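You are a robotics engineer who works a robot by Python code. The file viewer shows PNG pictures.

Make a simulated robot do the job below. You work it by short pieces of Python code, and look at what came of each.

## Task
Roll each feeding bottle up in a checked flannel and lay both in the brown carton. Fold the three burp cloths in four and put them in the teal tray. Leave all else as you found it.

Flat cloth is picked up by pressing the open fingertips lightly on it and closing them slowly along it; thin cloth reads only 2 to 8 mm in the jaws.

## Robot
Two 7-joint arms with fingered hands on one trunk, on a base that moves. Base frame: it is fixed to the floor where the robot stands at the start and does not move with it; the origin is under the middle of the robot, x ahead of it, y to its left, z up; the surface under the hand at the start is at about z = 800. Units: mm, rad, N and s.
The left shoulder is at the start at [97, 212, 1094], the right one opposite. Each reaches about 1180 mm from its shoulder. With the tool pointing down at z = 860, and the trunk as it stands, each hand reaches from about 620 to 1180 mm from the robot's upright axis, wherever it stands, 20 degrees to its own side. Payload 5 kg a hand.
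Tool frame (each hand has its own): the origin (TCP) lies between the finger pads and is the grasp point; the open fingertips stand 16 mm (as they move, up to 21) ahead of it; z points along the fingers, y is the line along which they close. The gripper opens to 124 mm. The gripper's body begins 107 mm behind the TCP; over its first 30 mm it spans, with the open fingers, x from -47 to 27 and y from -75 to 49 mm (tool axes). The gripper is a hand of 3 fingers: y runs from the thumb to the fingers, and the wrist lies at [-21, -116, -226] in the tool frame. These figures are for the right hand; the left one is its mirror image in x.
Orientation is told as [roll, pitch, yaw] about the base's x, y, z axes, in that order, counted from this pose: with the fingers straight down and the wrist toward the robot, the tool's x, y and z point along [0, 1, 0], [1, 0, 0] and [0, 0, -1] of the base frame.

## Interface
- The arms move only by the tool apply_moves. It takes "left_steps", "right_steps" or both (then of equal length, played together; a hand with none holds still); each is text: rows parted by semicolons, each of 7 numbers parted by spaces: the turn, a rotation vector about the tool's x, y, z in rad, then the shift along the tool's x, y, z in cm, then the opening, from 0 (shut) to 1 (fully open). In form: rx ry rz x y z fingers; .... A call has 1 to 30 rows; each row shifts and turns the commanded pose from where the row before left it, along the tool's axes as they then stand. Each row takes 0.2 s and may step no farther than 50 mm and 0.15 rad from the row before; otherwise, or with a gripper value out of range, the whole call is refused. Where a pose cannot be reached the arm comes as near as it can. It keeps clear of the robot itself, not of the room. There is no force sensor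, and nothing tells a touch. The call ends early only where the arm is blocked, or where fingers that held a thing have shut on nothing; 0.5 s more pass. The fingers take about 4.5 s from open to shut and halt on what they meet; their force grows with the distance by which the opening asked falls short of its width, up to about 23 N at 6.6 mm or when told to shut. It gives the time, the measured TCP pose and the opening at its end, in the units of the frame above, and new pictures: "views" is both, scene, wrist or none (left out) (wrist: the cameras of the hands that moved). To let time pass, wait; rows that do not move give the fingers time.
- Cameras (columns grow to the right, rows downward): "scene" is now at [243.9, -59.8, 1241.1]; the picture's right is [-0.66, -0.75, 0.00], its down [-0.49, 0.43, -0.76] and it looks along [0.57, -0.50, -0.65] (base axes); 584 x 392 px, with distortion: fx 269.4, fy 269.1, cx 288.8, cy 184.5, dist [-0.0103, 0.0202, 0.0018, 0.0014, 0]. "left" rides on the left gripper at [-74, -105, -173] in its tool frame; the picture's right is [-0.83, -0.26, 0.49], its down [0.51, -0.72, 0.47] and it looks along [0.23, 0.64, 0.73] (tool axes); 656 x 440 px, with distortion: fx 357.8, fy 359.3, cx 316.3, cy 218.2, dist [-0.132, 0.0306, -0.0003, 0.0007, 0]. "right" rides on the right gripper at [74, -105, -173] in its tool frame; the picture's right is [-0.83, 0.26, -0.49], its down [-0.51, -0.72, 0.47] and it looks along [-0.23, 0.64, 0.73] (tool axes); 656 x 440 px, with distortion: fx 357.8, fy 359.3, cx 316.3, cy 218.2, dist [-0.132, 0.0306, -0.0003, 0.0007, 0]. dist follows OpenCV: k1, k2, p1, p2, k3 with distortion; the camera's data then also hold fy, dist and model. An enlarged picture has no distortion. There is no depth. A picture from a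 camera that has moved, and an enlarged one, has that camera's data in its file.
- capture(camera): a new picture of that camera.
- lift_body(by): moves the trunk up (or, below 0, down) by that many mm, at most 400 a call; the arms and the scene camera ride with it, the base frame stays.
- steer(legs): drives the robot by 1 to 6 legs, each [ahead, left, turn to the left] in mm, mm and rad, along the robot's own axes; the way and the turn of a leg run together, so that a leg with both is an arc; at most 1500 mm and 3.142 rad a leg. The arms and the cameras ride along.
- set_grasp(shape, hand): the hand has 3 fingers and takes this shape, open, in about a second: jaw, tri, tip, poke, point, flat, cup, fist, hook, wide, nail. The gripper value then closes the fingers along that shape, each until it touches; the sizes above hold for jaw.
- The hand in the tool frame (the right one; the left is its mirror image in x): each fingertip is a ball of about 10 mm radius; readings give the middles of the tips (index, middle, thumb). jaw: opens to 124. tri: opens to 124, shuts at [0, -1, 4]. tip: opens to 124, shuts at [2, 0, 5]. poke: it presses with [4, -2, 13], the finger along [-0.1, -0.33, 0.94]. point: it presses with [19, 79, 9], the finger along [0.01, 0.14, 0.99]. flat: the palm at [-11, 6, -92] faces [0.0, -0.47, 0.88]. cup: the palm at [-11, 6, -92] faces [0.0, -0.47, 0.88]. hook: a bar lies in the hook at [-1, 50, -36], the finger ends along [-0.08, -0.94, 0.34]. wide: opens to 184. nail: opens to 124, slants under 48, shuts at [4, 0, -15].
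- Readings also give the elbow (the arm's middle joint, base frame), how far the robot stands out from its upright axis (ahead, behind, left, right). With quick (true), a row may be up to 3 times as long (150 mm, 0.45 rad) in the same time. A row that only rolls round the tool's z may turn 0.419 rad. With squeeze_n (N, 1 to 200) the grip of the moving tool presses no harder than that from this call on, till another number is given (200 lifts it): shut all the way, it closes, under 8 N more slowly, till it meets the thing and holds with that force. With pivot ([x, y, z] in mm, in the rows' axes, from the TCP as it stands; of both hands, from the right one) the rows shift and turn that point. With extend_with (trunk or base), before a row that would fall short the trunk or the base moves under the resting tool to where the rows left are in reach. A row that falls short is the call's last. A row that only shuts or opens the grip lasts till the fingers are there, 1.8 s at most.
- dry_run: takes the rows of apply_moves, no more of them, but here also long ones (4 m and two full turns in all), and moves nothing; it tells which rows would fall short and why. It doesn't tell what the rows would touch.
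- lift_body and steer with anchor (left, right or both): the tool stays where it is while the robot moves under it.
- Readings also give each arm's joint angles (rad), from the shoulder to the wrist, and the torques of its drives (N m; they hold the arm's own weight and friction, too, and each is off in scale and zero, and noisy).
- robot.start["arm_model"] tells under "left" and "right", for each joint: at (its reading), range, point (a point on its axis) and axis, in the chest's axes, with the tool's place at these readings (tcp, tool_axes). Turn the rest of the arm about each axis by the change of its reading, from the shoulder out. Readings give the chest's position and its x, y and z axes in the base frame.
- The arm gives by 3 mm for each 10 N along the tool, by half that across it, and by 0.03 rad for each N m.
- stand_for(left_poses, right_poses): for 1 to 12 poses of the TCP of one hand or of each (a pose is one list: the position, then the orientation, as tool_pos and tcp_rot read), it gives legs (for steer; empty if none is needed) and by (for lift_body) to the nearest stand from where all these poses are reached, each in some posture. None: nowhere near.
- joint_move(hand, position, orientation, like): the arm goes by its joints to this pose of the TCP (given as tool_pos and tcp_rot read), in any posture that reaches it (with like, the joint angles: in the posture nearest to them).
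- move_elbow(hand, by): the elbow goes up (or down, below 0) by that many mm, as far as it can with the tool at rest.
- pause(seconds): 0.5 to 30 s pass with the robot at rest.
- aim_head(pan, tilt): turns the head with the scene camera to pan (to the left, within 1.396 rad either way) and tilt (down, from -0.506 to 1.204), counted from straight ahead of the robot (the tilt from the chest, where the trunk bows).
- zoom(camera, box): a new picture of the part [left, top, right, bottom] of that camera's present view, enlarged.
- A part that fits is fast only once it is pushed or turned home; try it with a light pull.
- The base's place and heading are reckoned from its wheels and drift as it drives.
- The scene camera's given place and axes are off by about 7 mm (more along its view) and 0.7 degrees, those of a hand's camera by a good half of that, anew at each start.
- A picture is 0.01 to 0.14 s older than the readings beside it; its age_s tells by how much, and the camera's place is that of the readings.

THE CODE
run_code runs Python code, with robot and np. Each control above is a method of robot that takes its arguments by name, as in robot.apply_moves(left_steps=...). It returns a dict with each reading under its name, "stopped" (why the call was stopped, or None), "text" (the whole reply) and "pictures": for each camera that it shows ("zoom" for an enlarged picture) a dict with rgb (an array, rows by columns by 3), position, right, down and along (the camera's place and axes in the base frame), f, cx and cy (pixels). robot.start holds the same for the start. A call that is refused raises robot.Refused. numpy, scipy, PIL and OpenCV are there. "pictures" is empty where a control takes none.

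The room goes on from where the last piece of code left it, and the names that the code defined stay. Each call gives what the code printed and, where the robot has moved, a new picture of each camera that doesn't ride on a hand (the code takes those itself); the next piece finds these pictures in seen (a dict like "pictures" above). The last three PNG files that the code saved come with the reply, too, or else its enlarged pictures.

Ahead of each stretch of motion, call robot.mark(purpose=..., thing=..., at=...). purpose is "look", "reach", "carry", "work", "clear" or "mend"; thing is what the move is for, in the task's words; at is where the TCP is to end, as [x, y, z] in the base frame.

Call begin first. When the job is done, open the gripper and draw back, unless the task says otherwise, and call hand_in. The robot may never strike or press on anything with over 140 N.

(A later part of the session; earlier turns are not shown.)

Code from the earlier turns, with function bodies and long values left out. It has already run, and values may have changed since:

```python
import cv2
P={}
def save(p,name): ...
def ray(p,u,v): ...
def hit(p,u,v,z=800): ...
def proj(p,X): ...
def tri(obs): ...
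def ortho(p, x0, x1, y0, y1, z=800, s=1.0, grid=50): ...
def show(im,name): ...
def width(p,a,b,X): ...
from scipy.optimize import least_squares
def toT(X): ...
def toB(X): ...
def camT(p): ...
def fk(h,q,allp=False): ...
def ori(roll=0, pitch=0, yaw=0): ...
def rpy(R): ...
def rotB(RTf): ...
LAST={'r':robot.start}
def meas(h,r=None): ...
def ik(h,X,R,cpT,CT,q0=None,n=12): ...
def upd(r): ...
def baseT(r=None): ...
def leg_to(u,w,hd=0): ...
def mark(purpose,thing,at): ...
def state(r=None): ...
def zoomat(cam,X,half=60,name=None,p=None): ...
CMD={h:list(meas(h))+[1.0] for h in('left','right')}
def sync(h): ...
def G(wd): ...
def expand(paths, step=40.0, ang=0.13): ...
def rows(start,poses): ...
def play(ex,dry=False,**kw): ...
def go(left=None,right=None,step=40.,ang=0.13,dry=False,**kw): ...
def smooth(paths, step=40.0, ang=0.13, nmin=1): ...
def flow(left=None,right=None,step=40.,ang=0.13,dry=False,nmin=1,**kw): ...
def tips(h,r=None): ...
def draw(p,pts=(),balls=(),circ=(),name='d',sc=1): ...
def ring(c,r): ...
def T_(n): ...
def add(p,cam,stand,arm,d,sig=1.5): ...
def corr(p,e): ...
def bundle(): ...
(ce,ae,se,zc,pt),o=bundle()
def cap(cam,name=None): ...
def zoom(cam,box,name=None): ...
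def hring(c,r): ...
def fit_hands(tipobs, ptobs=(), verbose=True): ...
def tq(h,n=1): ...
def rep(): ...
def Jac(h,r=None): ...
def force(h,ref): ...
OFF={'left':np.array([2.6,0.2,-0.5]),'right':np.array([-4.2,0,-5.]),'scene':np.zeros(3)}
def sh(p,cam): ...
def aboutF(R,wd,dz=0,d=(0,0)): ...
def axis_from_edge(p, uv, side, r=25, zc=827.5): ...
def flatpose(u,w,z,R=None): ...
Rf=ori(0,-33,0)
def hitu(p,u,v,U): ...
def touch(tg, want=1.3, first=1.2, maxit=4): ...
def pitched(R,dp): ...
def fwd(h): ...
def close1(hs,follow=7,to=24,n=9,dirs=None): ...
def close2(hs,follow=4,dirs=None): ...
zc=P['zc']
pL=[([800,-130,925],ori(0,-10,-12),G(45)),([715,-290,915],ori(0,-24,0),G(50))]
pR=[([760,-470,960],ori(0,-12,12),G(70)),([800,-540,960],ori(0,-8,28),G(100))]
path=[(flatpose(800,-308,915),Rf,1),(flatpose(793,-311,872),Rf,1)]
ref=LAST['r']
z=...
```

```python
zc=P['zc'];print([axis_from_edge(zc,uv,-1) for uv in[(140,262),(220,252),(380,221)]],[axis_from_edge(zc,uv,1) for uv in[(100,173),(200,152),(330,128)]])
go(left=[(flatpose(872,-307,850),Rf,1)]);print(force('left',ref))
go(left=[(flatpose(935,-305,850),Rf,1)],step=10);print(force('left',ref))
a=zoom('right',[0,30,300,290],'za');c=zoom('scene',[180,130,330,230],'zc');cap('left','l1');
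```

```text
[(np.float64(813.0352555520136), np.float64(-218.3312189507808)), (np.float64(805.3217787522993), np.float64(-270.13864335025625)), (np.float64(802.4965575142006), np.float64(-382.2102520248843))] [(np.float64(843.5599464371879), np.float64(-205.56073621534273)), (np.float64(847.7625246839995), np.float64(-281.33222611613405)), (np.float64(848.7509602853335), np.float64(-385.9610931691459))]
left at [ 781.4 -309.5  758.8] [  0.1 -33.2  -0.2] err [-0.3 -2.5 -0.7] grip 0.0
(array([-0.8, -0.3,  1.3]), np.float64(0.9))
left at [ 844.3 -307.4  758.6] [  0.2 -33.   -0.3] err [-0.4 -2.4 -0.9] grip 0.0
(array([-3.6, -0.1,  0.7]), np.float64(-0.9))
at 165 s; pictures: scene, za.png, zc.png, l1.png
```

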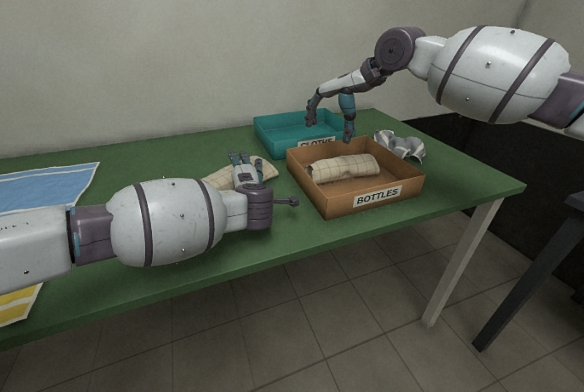

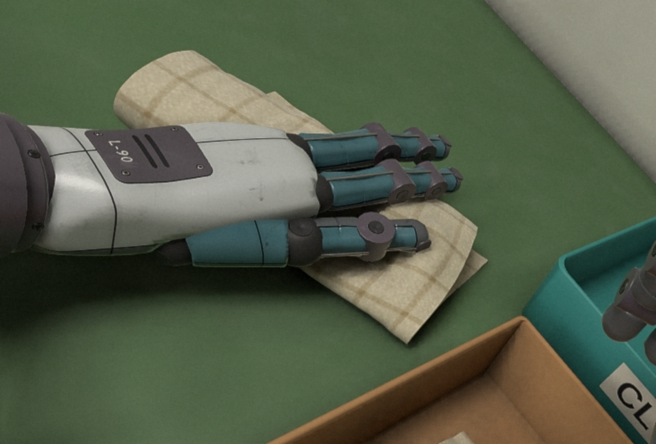

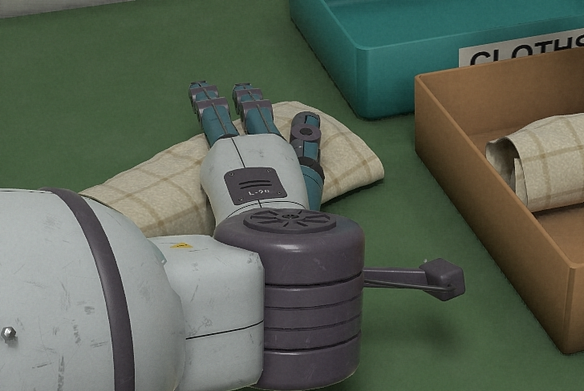

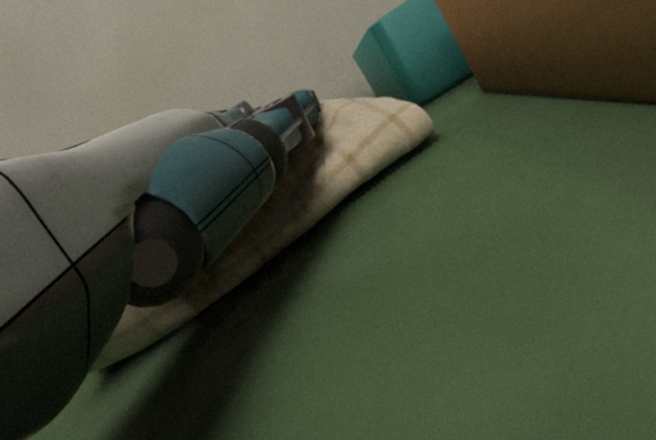

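```python
mark('mend','second feeding bottle in flannel',flatpose(850,-290,915))
flow(left=[(flatpose(933,-305,880),Rf,1),(flatpose(880,-290,915),Rf,1),(flatpose(800,-270,925),Rf,1)],step=20)
a=zoom('right',[0,30,300,290],'za');c=zoom('scene',[180,130,330,230],'zc');cap('left','l1');
```

```text
left at [ 709.1 -272.   834.3] [  0.3 -33.   -0.2] err [-0.6 -2.  -0.2] grip 0.0
at 168 s; pictures: scene, za.png, zc.png, l1.png
```

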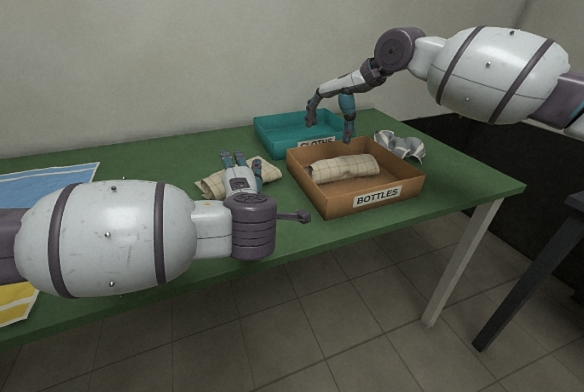

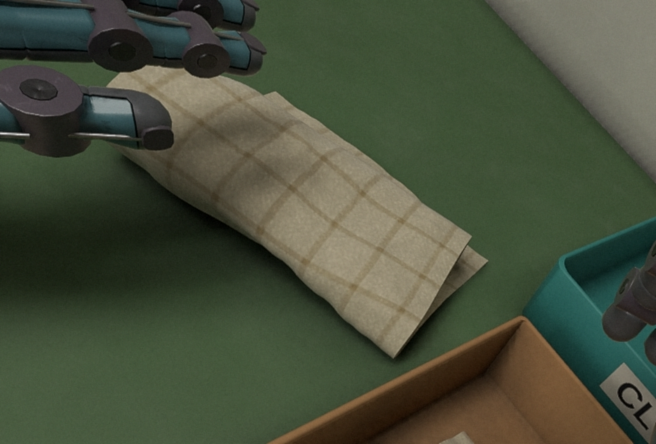

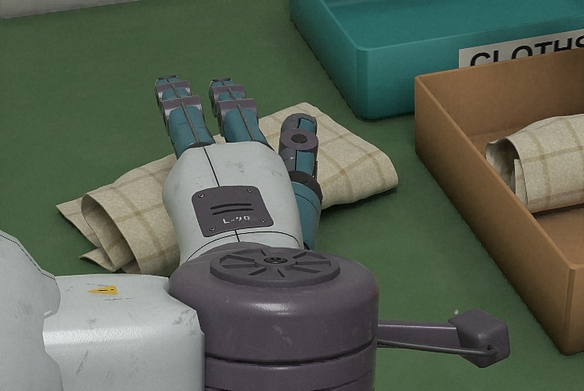

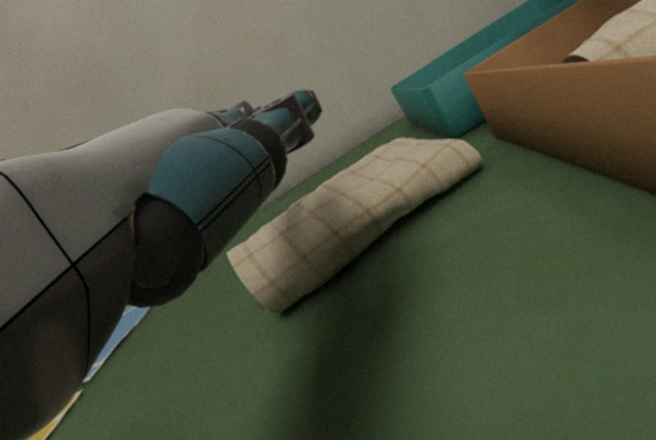

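```python
mark('look','second feeding bottle in flannel',[830,-60,880])
path=[([790,-150,880],ori(0,-24,-18),1),([835,-60,875],ori(0,-14,-42),1)]
flow(left=path,step=30,dry=True)
flow(left=path,step=30)
a=zoom('right',[0,30,300,290],'za');c=zoom('scene',[180,130,310,217],'zc');cap('left','l1');
```

```text
9 rows: every row is in reach
left fingertips at the last pose, as now bent (base frame): [[823.0, -401.0, 933.0], [857.0, -396.0, 930.0], [765.0, -371.0, 948.0]]
left at [834.  -63.5 875.9] [  0.1 -14.  -42.2] err [-1.  -3.5  0.9] grip 0.0
at 171 s; pictures: scene, za.png, zc.png, l1.png
```

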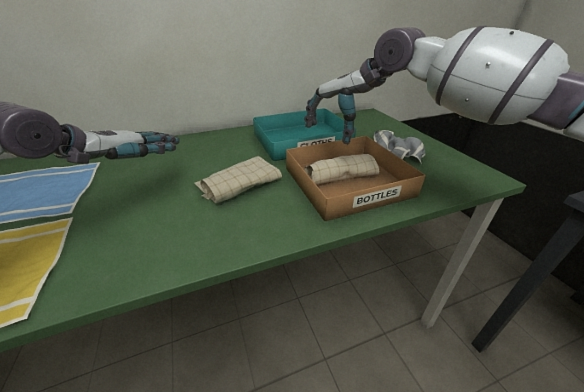

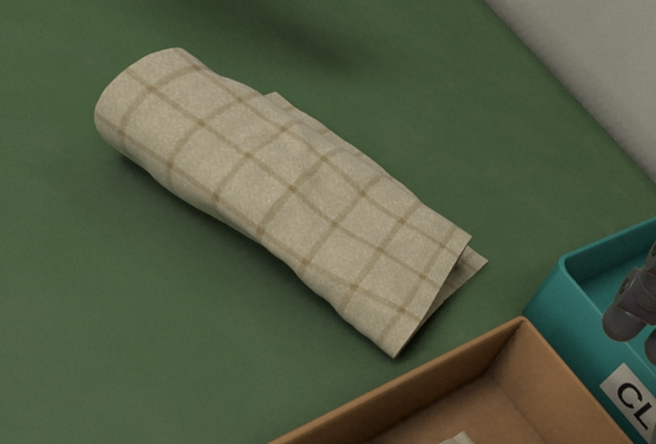

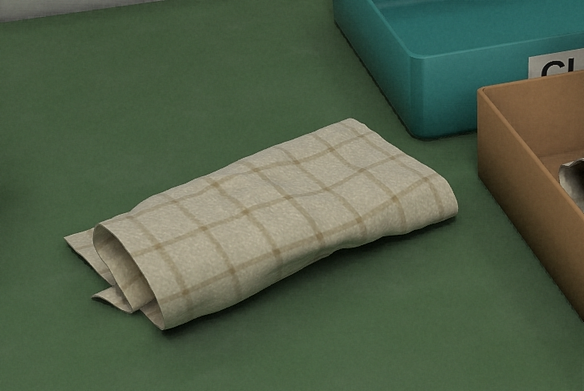

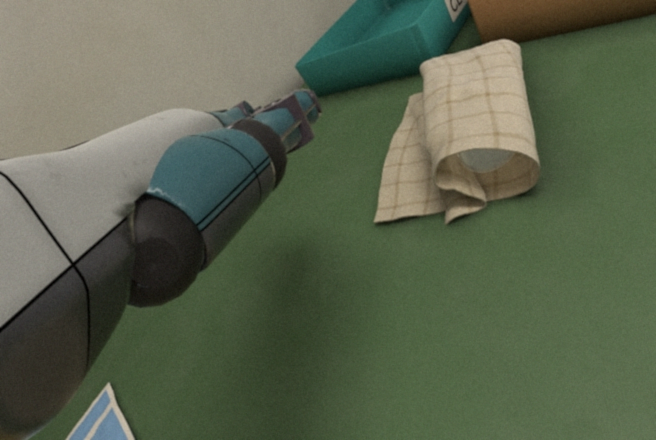

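```python
a=zoom('left',[350,20,600,240],'zb')
zb=sh(P['zb'],'left');zc=P['zc'];za=sh(P['za'],'right');l1=sh(P['l1'],'left')
print('tailL',tri([(zc,64,237),(l1,375,222)]),'innerL',tri([(zc,91,298),(l1,446,223)]),'tailR',hit(za,487,261,804),hit(l1,410,95,804))
print('front top R',tri([(za,470,237),(zc,350,119),(l1,420,65)]),'back R',tri([(za,396,357),(zc,457,212),(l1,519,45)]))
show(np.hstack([ortho(zc,720,1000,-450,-120,z=830,s=1.6,grid=50),ortho(za,720,1000,-450,-120,z=830,s=1.6,grid=50)]),'o0')
b=zoom('left',[420,130,560,230],'zd')
```

```text
tailL (array([ 890.09, -169.  ,  806.62]), [2.0, 2.0]) innerL (array([ 824.39, -179.38,  801.91]), [0.9, 0.9]) tailR [ 952.66 -374.68  804.  ] [ 951.24 -369.54  804.  ]
front top R (array([ 919.51, -370.71,  841.25]), [1.1, 1.4, 0.7]) back R (array([ 826.94, -419.94,  811.64]), [1.4, 2.3, 1.8])
at 171 s; pictures: zb.png, o0.png, zd.png
```

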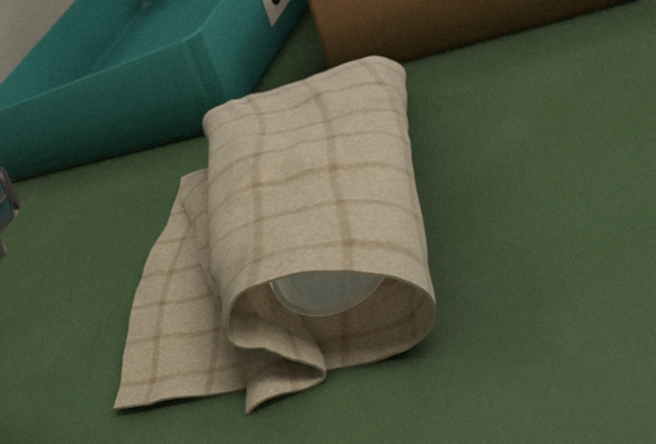

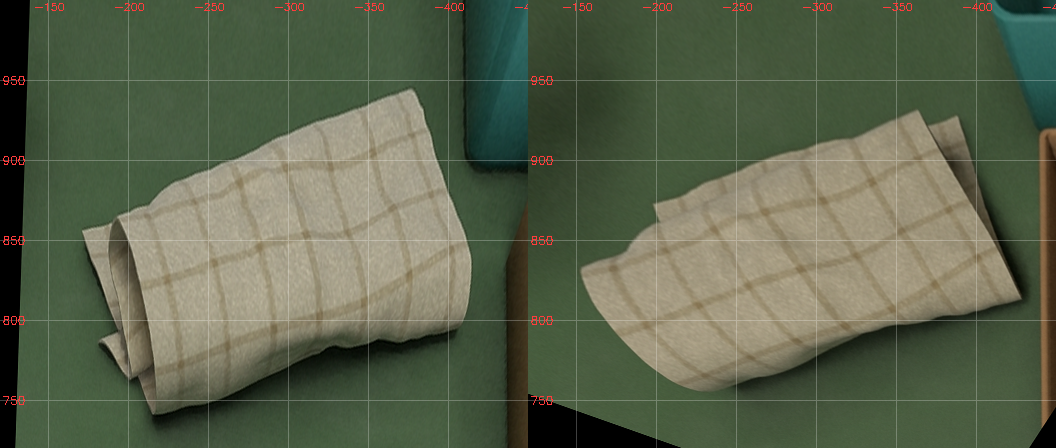

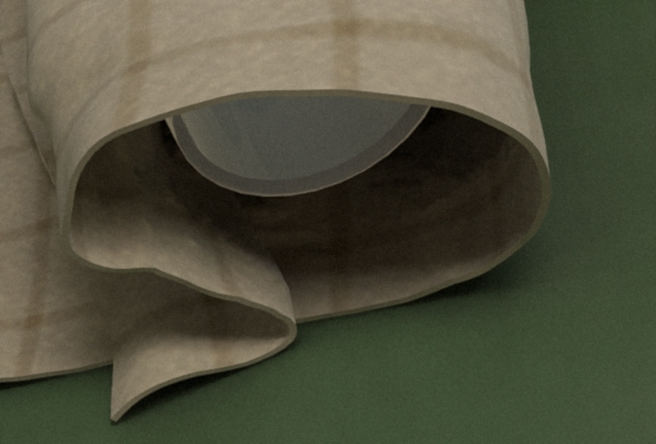

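```python
from scipy.ndimage import gaussian_filter as gf
import matplotlib; matplotlib.use('Agg'); import matplotlib.pyplot as plt
def sweep(pics,x0,x1,y0,y1,zs,s=1.0,win=6,hp=4):
    best=None;S=[]
    for z in zs:
        ims=[]
        for p in pics:
            g=ortho(p,x0,x1,y0,y1,z=z,s=s,grid=0).astype('f4').mean(2);g=np.log(g+10);g=gf(g,.8*s)-gf(g,hp*s);ims.append(g/np.sqrt(gf(g*g,win*s)+1e-5))
        c=np.mean([gf(ims[i]*ims[j],win*s) for i in range(len(ims)) for j in range(i)],0);S.append(c)
    S=np.array(S);return np.array(zs)[S.argmax(0)],S.max(0),S
H,Cf,S=sweep([zc,za,zb],720,980,-440,-150,np.arange(800,875,1.5),s=1,win=9)
fig,ax=plt.subplots(1,2,figsize=(13,6));im=ax[0].imshow(np.where(Cf>.15,H,np.nan),extent=[-150,-440,720,980],cmap='turbo',vmin=800,vmax=870);plt.colorbar(im,ax=ax[0]);ax[1].imshow(ortho(zc,720,980,-440,-150,z=848,s=2,grid=0),extent=[-150,-440,720,980]);plt.tight_layout();plt.savefig('h.png',dpi=80)
zd=sh(P['zd'],'left');arc=[(170,122),(190,158),(230,186),(275,194),(330,185),(390,150),(432,105)]
def fa(x):
    c=np.array([x[0],x[1],827.]);n=np.array([np.sin(x[2]),-np.cos(x[2]),0]);r=[]
    for uv in arc:
        o,d=ray(zd,*uv);X=o+d*((c-o)@n)/(d@n);r.append(np.linalg.norm(X-c)-22.5)
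    return r
o=least_squares(fa,[810,-230,.3]);print(o.x[:2],np.degrees(o.x[2]),o.fun)
```

```text
Traceback (most recent call last):
  File "code72", line 2, in <module>
    import matplotlib; matplotlib.use('Agg'); import matplotlib.pyplot as plt
    ^^^^^^^^^^^^^^^^^
ModuleNotFoundError: No module named 'matplotlib'
at 171 s; pictures: none, as the robot has not moved
```

```python
def sweep(pics,x0,x1,y0,y1,zs,s=1.0,win=6,hp=4):
    S=[]
    for z in zs:
        ims=[]
        for p in pics:
            g=ortho(p,x0,x1,y0,y1,z=z,s=s,grid=0).astype('f4').mean(2);g=np.log(g+10);g=gf(g,.8*s)-gf(g,hp*s);ims.append(g/np.sqrt(gf(g*g,win*s)+1e-5))
        c=np.mean([gf(ims[i]*ims[j],win*s) for i in range(len(ims)) for j in range(i)],0);S.append(c)
    S=np.array(S);return np.array(zs)[S.argmax(0)],S.max(0),S
def hmap(H,Cf,x1,y1,lo=800,hi=870,thr=.15,k=2,every=20):
    im=cv2.applyColorMap(np.clip((H-lo)/(hi-lo)*255,0,255).astype('u1'),cv2.COLORMAP_TURBO)[:,:,::-1].copy();im[Cf<thr]=40
    im=cv2.resize(im,None,fx=k,fy=k,interpolation=cv2.INTER_NEAREST)
    for i in range(every//2,H.shape[0],every):
        for j in range(every//2,H.shape[1],every):
            if Cf[i,j]>thr: cv2.putText(im,str(int(H[i,j]-800)),(j*k-8,i*k+4),0,.35,(255,255,255) if H[i,j]<815 or H[i,j]>858 else (0,0,0),1)
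    return im
H,Cf,S=sweep([zc,za,zb],720,980,-440,-150,np.arange(800,875,1.5),s=1,win=9)
show(np.hstack([hmap(H,Cf,980,-150),ortho(zc,720,980,-440,-150,z=848,s=2,grid=20)]),'h')
zd=sh(P['zd'],'left');arc=[(170,122),(190,158),(230,186),(275,194),(330,185),(390,150),(432,105)]
def fa(x):
    c=np.array([x[0],x[1],827.]);n=np.array([np.sin(x[2]),-np.cos(x[2]),0]);r=[]
    for uv in arc:
        o,d=ray(zd,*uv);X=o+d*((c-o)@n)/(d@n);r.append(np.linalg.norm(X-c)-22.5)
    return r
o=least_squares(fa,[810,-230,.3]);print(o.x[:2],np.degrees(o.x[2]),o.fun)
```

```text
[ 801.97 -235.97] 30.32384668689123 [ 0.34 -0.44 -0.08  0.25  0.27 -0.46  0.21]
at 171 s; pictures: h.png
```

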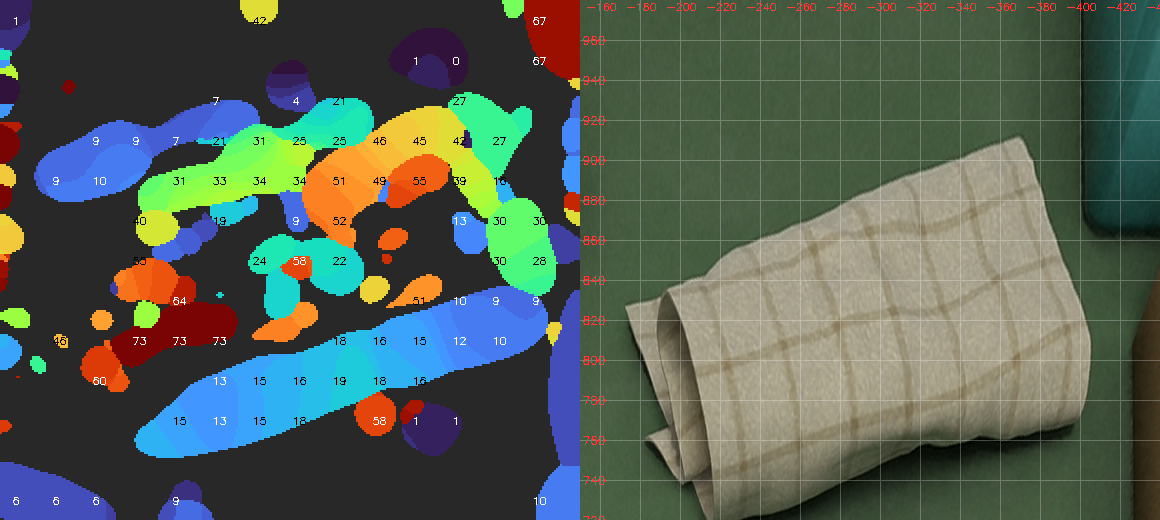

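```python
Rq=ori(0,0,19);gq=np.array([842,-292,836.])
mark('mend','second feeding bottle in flannel',gq)
pR=[([830,-400,940],ori(0,-3,22),G(112)),(gq+[0,0,60],Rq,G(114)),(gq,Rq,G(114))]
pL=[([830,40,885],ori(0,-14,-42),1),([830,170,885],ori(0,-14,-42),1),([830,200,885],ori(0,-14,-42),1)]
flow(left=pL,right=pR,step=26,dry=True)
flow(left=pL,right=pR,step=26)
c=zoom('scene',[170,110,320,210],'zc');cap('left','l1');cap('right','r1');
```

```text
13 rows: every row is in reach
left fingertips at the last pose, as now bent (base frame): [[893.0, -151.0, 943.0], [927.0, -145.0, 940.0], [835.0, -121.0, 958.0]]
right fingertips at the last pose, as now bent (base frame): [[780.0, -511.0, 831.0], [781.0, -536.0, 831.0], [660.0, -524.0, 833.0]]
left at [830.3 196.8 884.3] [  0.1 -14.  -42.1] err [ 0.3 -3.2 -0.7] grip 0.0
right at [ 841.5 -292.3  835.5] [ 0.   0.  19.1] err [-0.5 -0.3 -0.5] grip 112.2
at 174 s; pictures: scene, zc.png, l1.png, r1.png
```

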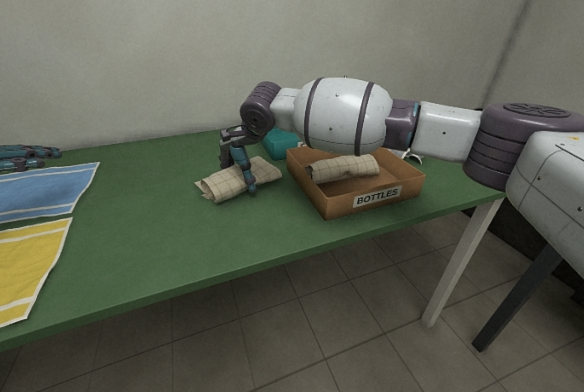

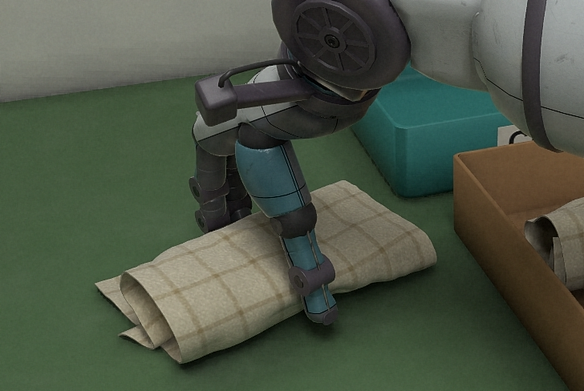

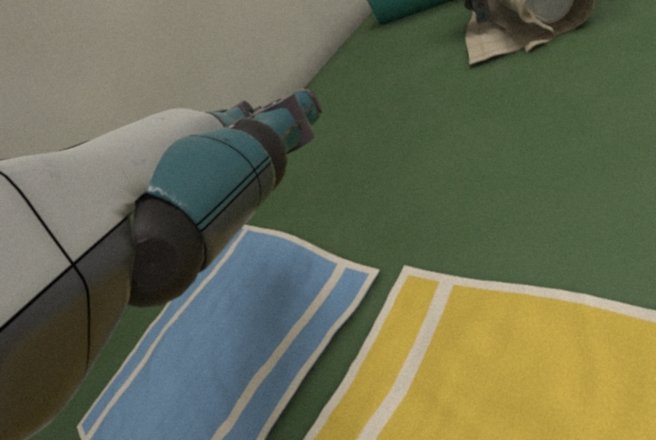

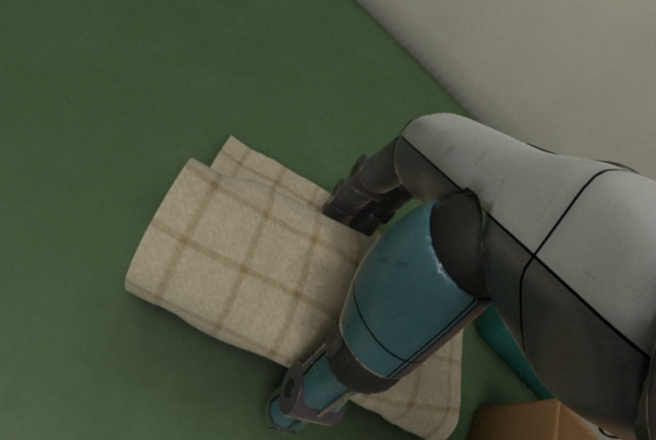

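```python
go(right=[(gq-fwd('right')*15,None,G(50),12),(None,None,0)],squeeze_n=8);rep()
c=zoom('scene',[170,110,320,210],'zc');zoom('left',[420,0,656,120],'zb');cap('right','r1');
```

```text
right at [ 827.6 -297.7  835.7] [ 0.  0. 19.] err [-0.2 -0.9 -0.3] grip 46.4
left [39.65 -0.93 19.22  0.82  0.84  1.19  0.02] [[-16.6, 118.8, -30.2], [15.7, 131.3, -23.9], [-50.7, 68.3, -57.6]]
right [51.56  1.78 14.2   1.44 -0.72  1.65  0.3 ] [[7.9, 27.7, 4.6], [-16.0, 28.0, 5.0], [-0.1, -42.9, 4.6]]
at 179 s; pictures: scene, zc.png, zb.png, r1.png
```

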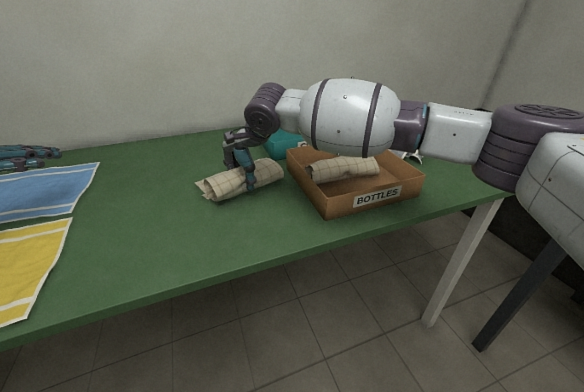

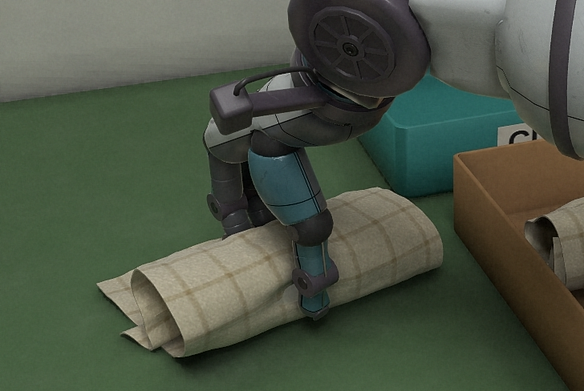

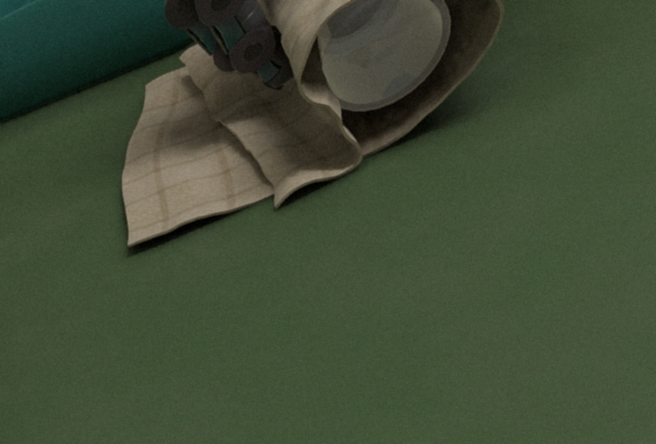

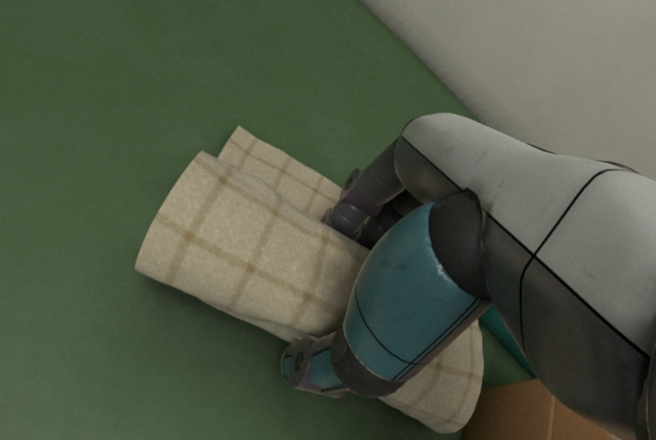

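```python
flow(right=[([815,-230,836.3],ori(0,0,15),0),([815,-130,836.3],ori(0,0,6),0),([818,-45,836.3],ori(0,0,0),0)],step=16);rep()
r=upd(robot.aim_head(pan=0.05,tilt=0.6))
c=zoom('scene',[180,110,330,210],'zc');zoom('left',[400,20,656,260],'zb');cap('right','r1');
```

```text
right at [817.1 -44.7 835.6] [-0.1 -0.1 -0.1] err [-0.9  0.3 -0.7] grip 46.4
left [39.31 -0.58 19.29  0.45  0.95  1.33 -0.15] [[-16.6, 118.8, -30.2], [15.7, 131.3, -23.9], [-50.7, 68.3, -57.6]]
right [56.58 -0.99 12.71 -0.58 -1.72  0.66  0.27] [[7.9, 27.7, 4.6], [-16.0, 28.0, 5.0], [-0.1, -42.9, 4.6]]
at 184 s; pictures: scene, zc.png, zb.png, r1.png
```

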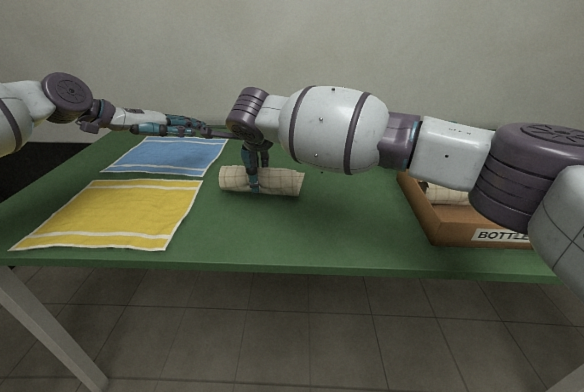

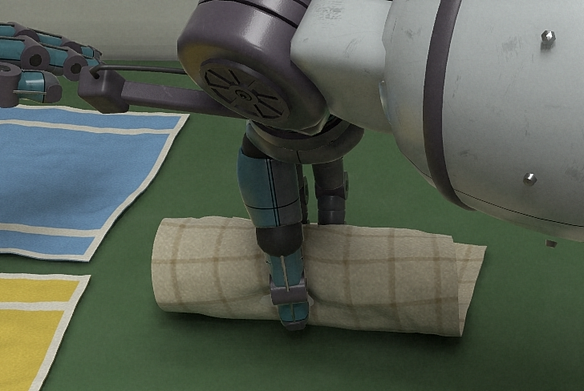

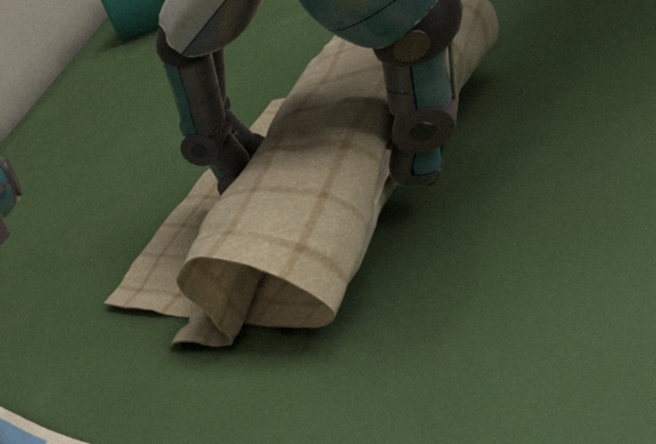

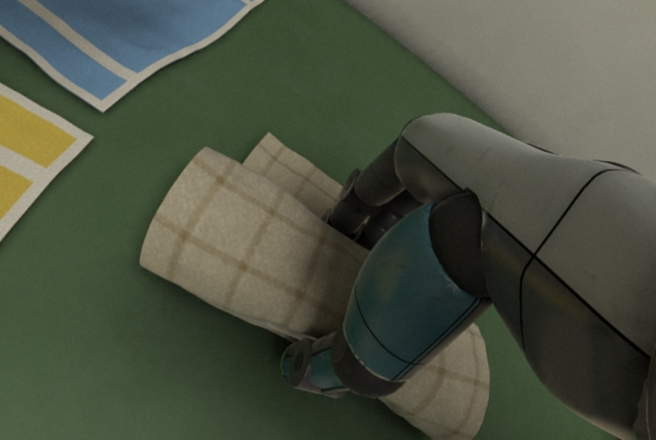

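```python
zc=P['zc'];zb=sh(P['zb'],'left');r1=sh(P['r1'],'right')
print('tailL',tri([(zb,104,303),(r1,269,132)]),'tail edge',hit(zb,160,228,804),hit(zb,205,175,804),'tailR',hit(zb,273,100,804),'inner L',hit(zb,172,346,805))
print([axis_from_edge(zc,uv,-1) for uv in[(175,312),(240,320),(350,330),(440,336)]])
print('base side edge',hit(zb,250,325,805),hit(zb,320,327,808), 'right end',hit(zc,462,335,812),hit(zc,487,247,850))
print(tips('right')+OFF['right'])
show(np.hstack([ortho(zc,720,960,-200,110,z=850,s=1.7,grid=20),ortho(zb,720,960,-200,110,z=805,s=1.7,grid=20)]),'o0')
```

```text
tailL (array([933.65,  28.66, 802.25]), [0.3, 0.3]) tail edge [924.46 -42.13 804.  ] [914.35 -97.34 804.  ] tailR [ 895.04 -179.92  804.  ] inner L [862.01  63.03 805.  ]
[(np.float64(809.1081581412427), np.float64(35.1322532651173)), (np.float64(801.5562399949727), np.float64(-11.244476801976845)), (np.float64(793.2895977898879), np.float64(-87.08716126544496)), (np.float64(789.2181994738353), np.float64(-147.5847522341449))]
base side edge [824.04  45.14 805.  ] [788.29  47.12 808.  ] right end [ 770.06 -162.17  812.  ] [ 824.77 -178.3   850.  ]
[[840.51 -37.43 826.03]
 [840.82 -61.33 825.68]
 [769.91 -45.47 826.19]]
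at 184 s; pictures: o0.png
```

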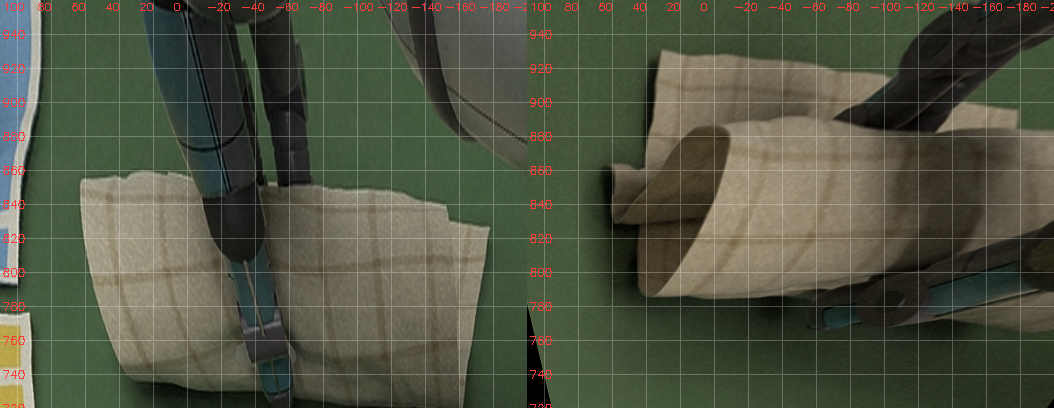

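```python
c0=np.array([810,-45,836.3])
def rq(y,dz): R=ori(0,0,y);return (c0+R[:,1]*8+[0,0,dz],R,0)
go(right=[rq(0,3),rq(-11,3)+(3,),rq(-11,0)]);
c=zoom('scene',[180,110,330,210],'zc');zb=sh(zoom('left',[400,20,656,260],'zb'),'left');cap('right','r1');
show(np.hstack([ortho(c,720,960,-200,110,z=850,s=1.7,grid=20),ortho(zb,720,960,-200,110,z=805,s=1.7,grid=20)]),'o0')
```

```text
right at [817.3 -46.8 835.3] [ -0.1   0.  -11.2] err [-0.6 -0.3 -1. ] grip 46.4
at 188 s; pictures: scene, zb.png, r1.png, o0.png
```

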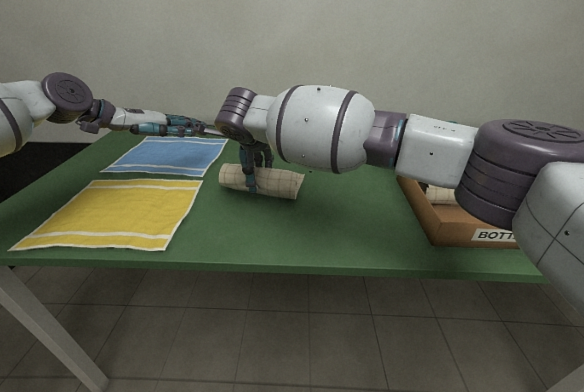

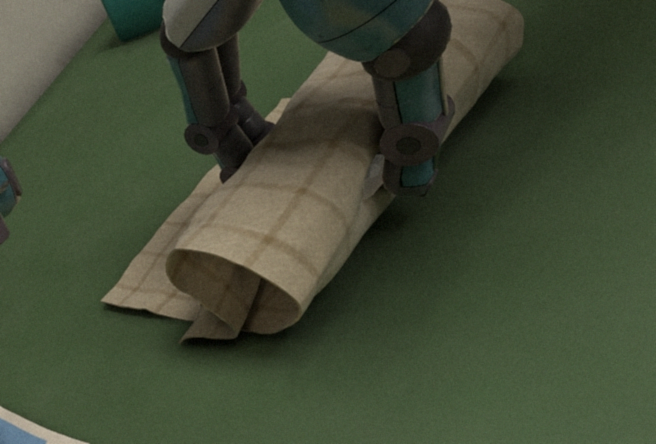

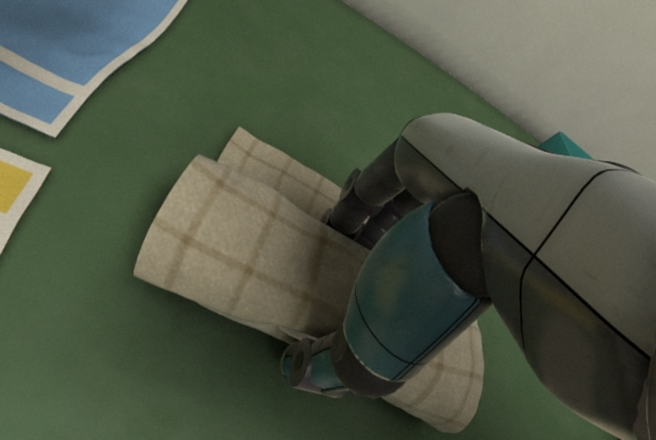

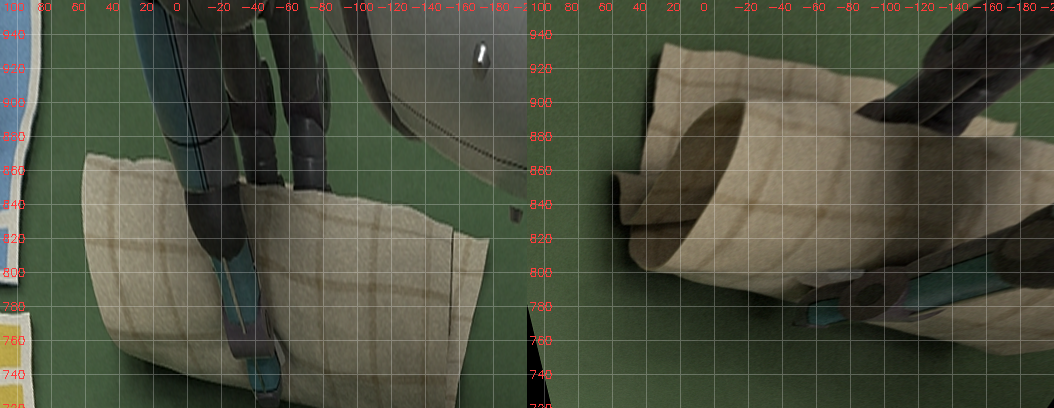

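```python
go(right=[(None,None,G(72),5),(None,None,G(72))],squeeze_n=8)
flow(right=[([818,-46,885],None,None),([815,-35,920],ori(0,-22,-12),None)],step=25)
r=upd(robot.set_grasp(shape='flat',hand='right'));CMD['right'][2]=1.0
Rf=ori(0,-33,-12);nn=np.array([np.cos(np.radians(-12)),np.sin(np.radians(-12)),0])
Cc=np.array([812.3,-27.5,0])
def fp(d,z): X=Cc+nn*d;return (flatpose(X[0],X[1],z),Rf,1)
c=zoom('scene',[180,110,330,210],'zc');zb=sh(zoom('left',[400,20,656,260],'zb'),'left')
flow(right=[fp(78,930),fp(74,892)],step=25,dry=True)
flow(right=[fp(78,930),fp(74,892)],step=25);ref=LAST['r'];print(tips('right'))
za=sh(zoom('left',[400,20,656,260],'za'),'left')
```

```text
right at [817.2 -46.9 835.8] [ -0.2   0.  -11.2] err [-0.7 -0.3 -0.5] grip 69.6
right at [814.2 -35.7 920.3] [  0.2 -22.1 -12.2] err [-0.8 -0.7  0.3] grip 69.6
5 rows: every row is in reach
right fingertips at the last pose, as now bent (base frame): [[834.0, -279.0, 884.0], [833.0, -312.0, 889.0], [804.0, -215.0, 887.0]]
right at [796.  -24.7 801.6] [  0.1 -33.2 -12.2] err [-0.4 -0.6  0.1] grip 0.0
[[880.16 -26.43 891.61]
 [887.03 -60.44 893.34]
 [832.84  18.87 888.04]]
at 196 s; pictures: scene, zc.png, zb.png, za.png
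```

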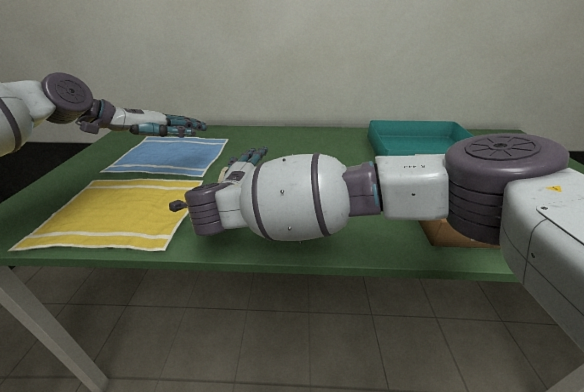

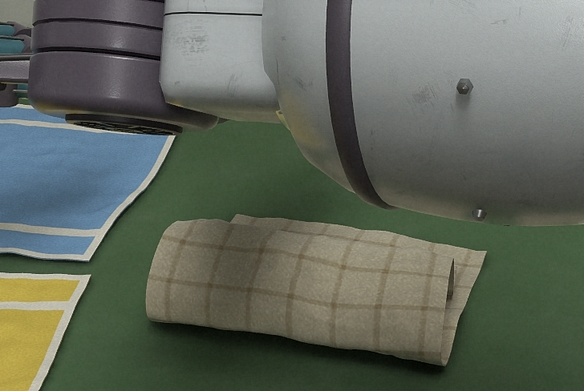

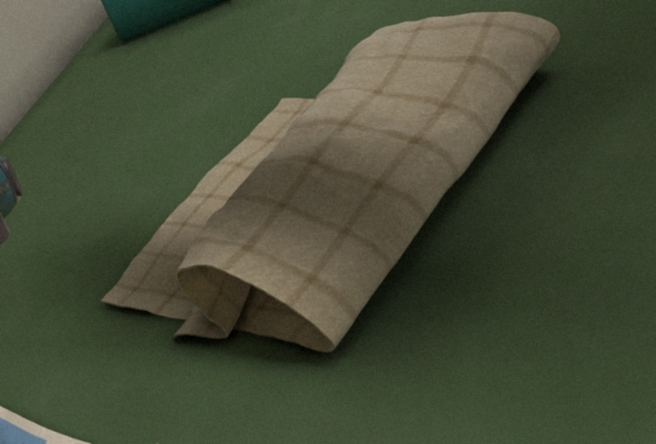

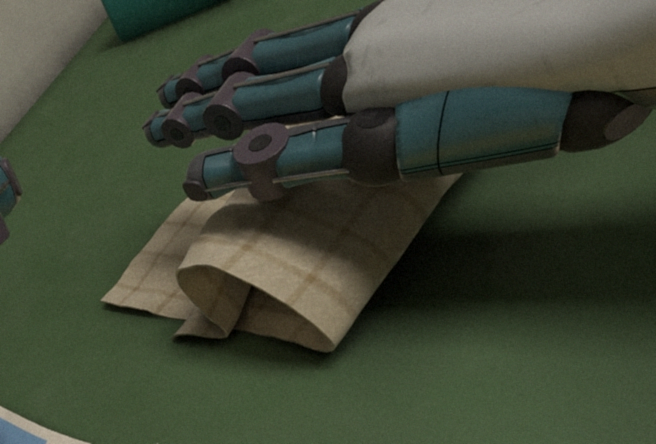

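```python
flow(right=[fp(58,880),fp(62,870),fp(100,868)],step=10);print(force('right',ref))
za=sh(zoom('left',[400,20,656,260],'za'),'left')
go(right=[fp(100,862.5)+(2,)]);print(force('right',ref),tips('right'))
zb=sh(zoom('left',[400,20,656,260],'zb'),'left');b=zoom('right',[120,60,560,400],'zc')
```

```text
right at [820.8 -30.2 777.4] [ -0.  -33.1 -12.2] err [-1.  -0.7 -0.1] grip 0.0
(array([-0.4,  1. , -0.2]), np.float64(-0.4))
right at [821.2 -29.8 771.9] [  0.1 -33.1 -12.2] err [-0.6 -0.3 -0.1] grip 0.0
(array([ 1. ,  1.2, -0.1]), np.float64(0.4)) [[905.56 -31.45 861.74]
 [912.47 -65.45 863.45]
 [857.97  14.77 859.09]]
at 200 s; pictures: scene, za.png, zb.png, zc.png
```

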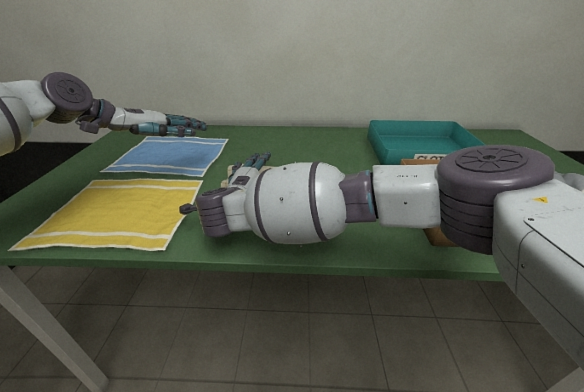

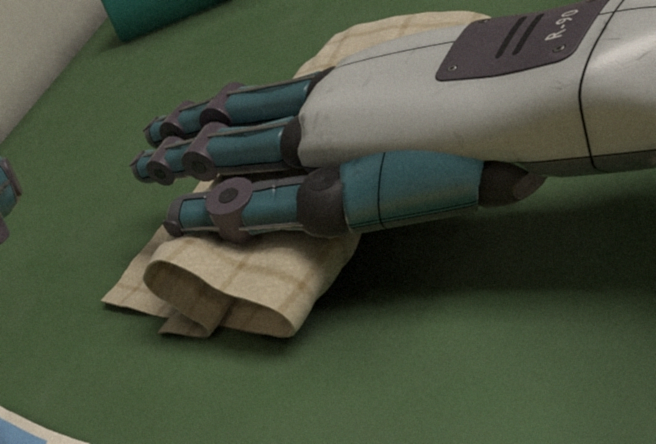

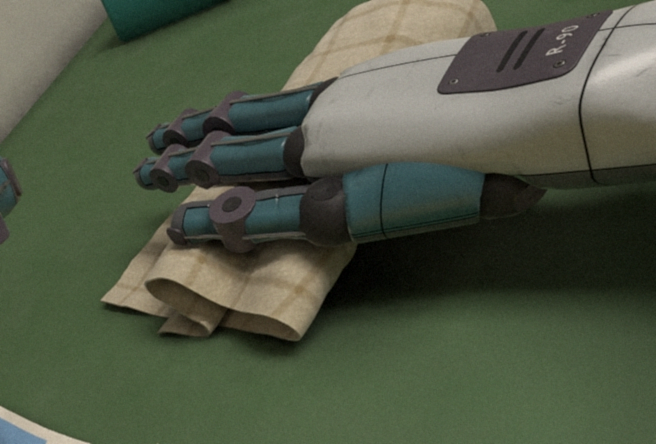

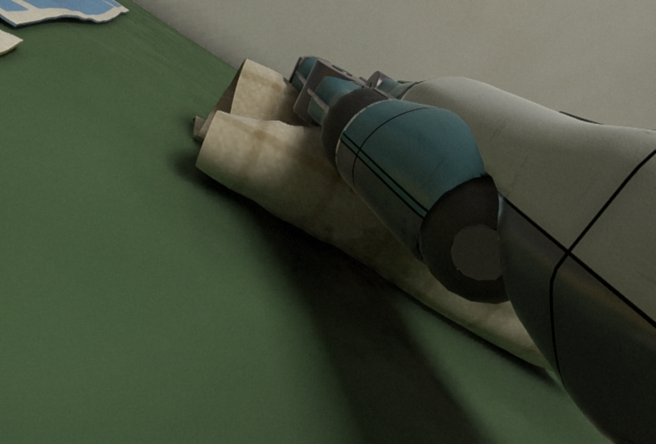

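```python
z=862.5
for i in range(4):
    z-=2.5;go(right=[fp(98,z)]);f=force('right',ref)[1];e=meas('right')[0][2]-CMD['right'][0][2];print(z,f,e,LAST['r']['right_fingertips'])
    if e>1.0 and f>2: break
zb=sh(zoom('left',[400,20,656,260],'zb'),'left');b=zoom('right',[120,60,560,400],'zc')
```

```text
right at [819.1 -29.7 770. ] [  0.1 -33.2 -12.2] err [-0.7 -0.6  0.5] grip 0.0
860.0 2.3 0.4723835410210313 [[16.2, 118.4, -30.1], [-15.6, 131.0, -24.0], [49.9, 70.5, -58.4]]
right at [819.2 -29.4 769.3] [  0.2 -33.2 -12.3] err [-0.6 -0.3  2.3] grip 0.0
857.5 5.5 2.272383541020986 [[17.1, 120.5, -32.2], [-15.6, 131.0, -24.0], [49.9, 70.5, -58.4]]
at 202 s; pictures: scene, zb.png, zc.png
```

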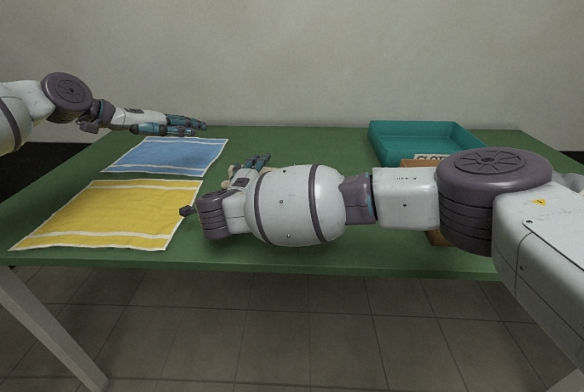

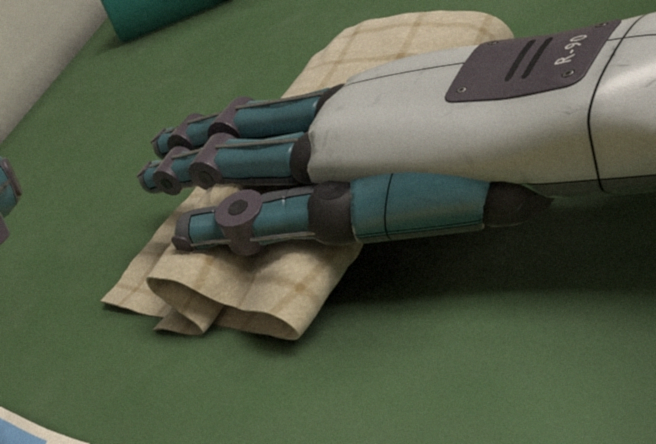

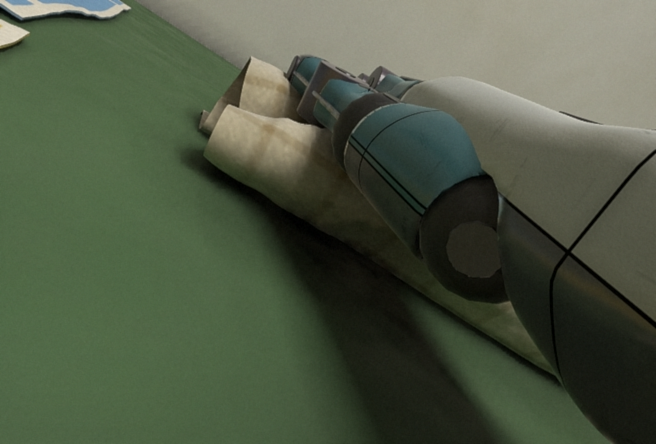

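```python
go(right=[fp(28,858)],step=10);print(force('right',ref),LAST['r']['right_fingertips'])
zb=sh(zoom('left',[400,20,656,260],'zb'),'left');b=zoom('right',[120,60,560,400],'zc')
```

```text
right at [750.6 -14.4 769. ] [  0.2 -33.5 -12.3] err [-0.7  0.1  1.5] grip 118.9
(array([4.5, 0.8, 5.5]), np.float64(7.6)) [[15.9, 118.9, -30.7], [-15.6, 131.0, -24.0], [50.8, 69.3, -58.2]]
at 204 s; pictures: scene, zb.png, zc.png
```

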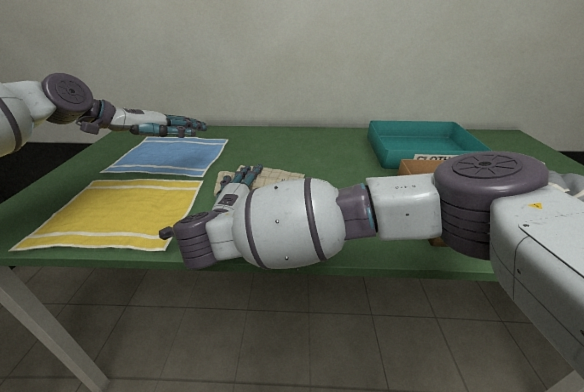

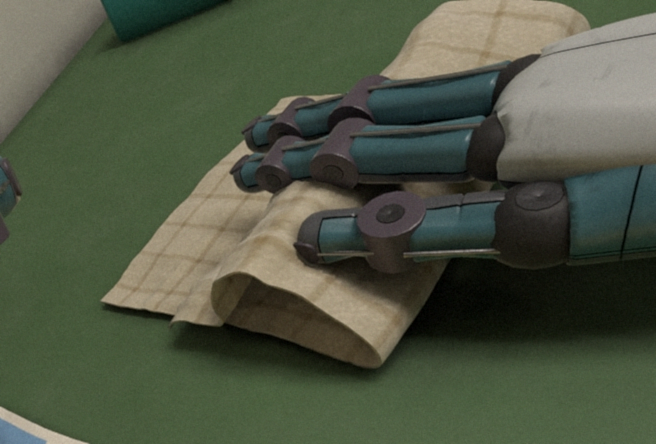

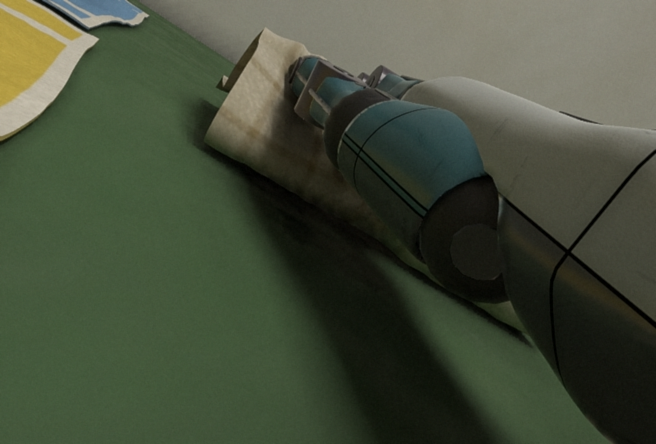

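```python
go(right=[fp(-10,859),fp(-55,860.5)],step=10);print(force('right',ref),LAST['r']['right_fingertips'])
zb=sh(zoom('left',[400,20,656,260],'zb'),'left');b=zoom('right',[120,60,560,400],'za');c=zoom('scene',[180,130,330,230],'zc')
```

```text
right at [669.6   2.5 773.2] [  0.6 -34.  -12.6] err [-0.5 -0.2  3.2] grip 118.9
(array([5.1, 0.3, 7.2]), np.float64(9.5)) [[15.9, 118.9, -30.7], [-15.6, 131.0, -24.0], [50.8, 69.3, -58.2]]
at 206 s; pictures: scene, zb.png, za.png, zc.png
```

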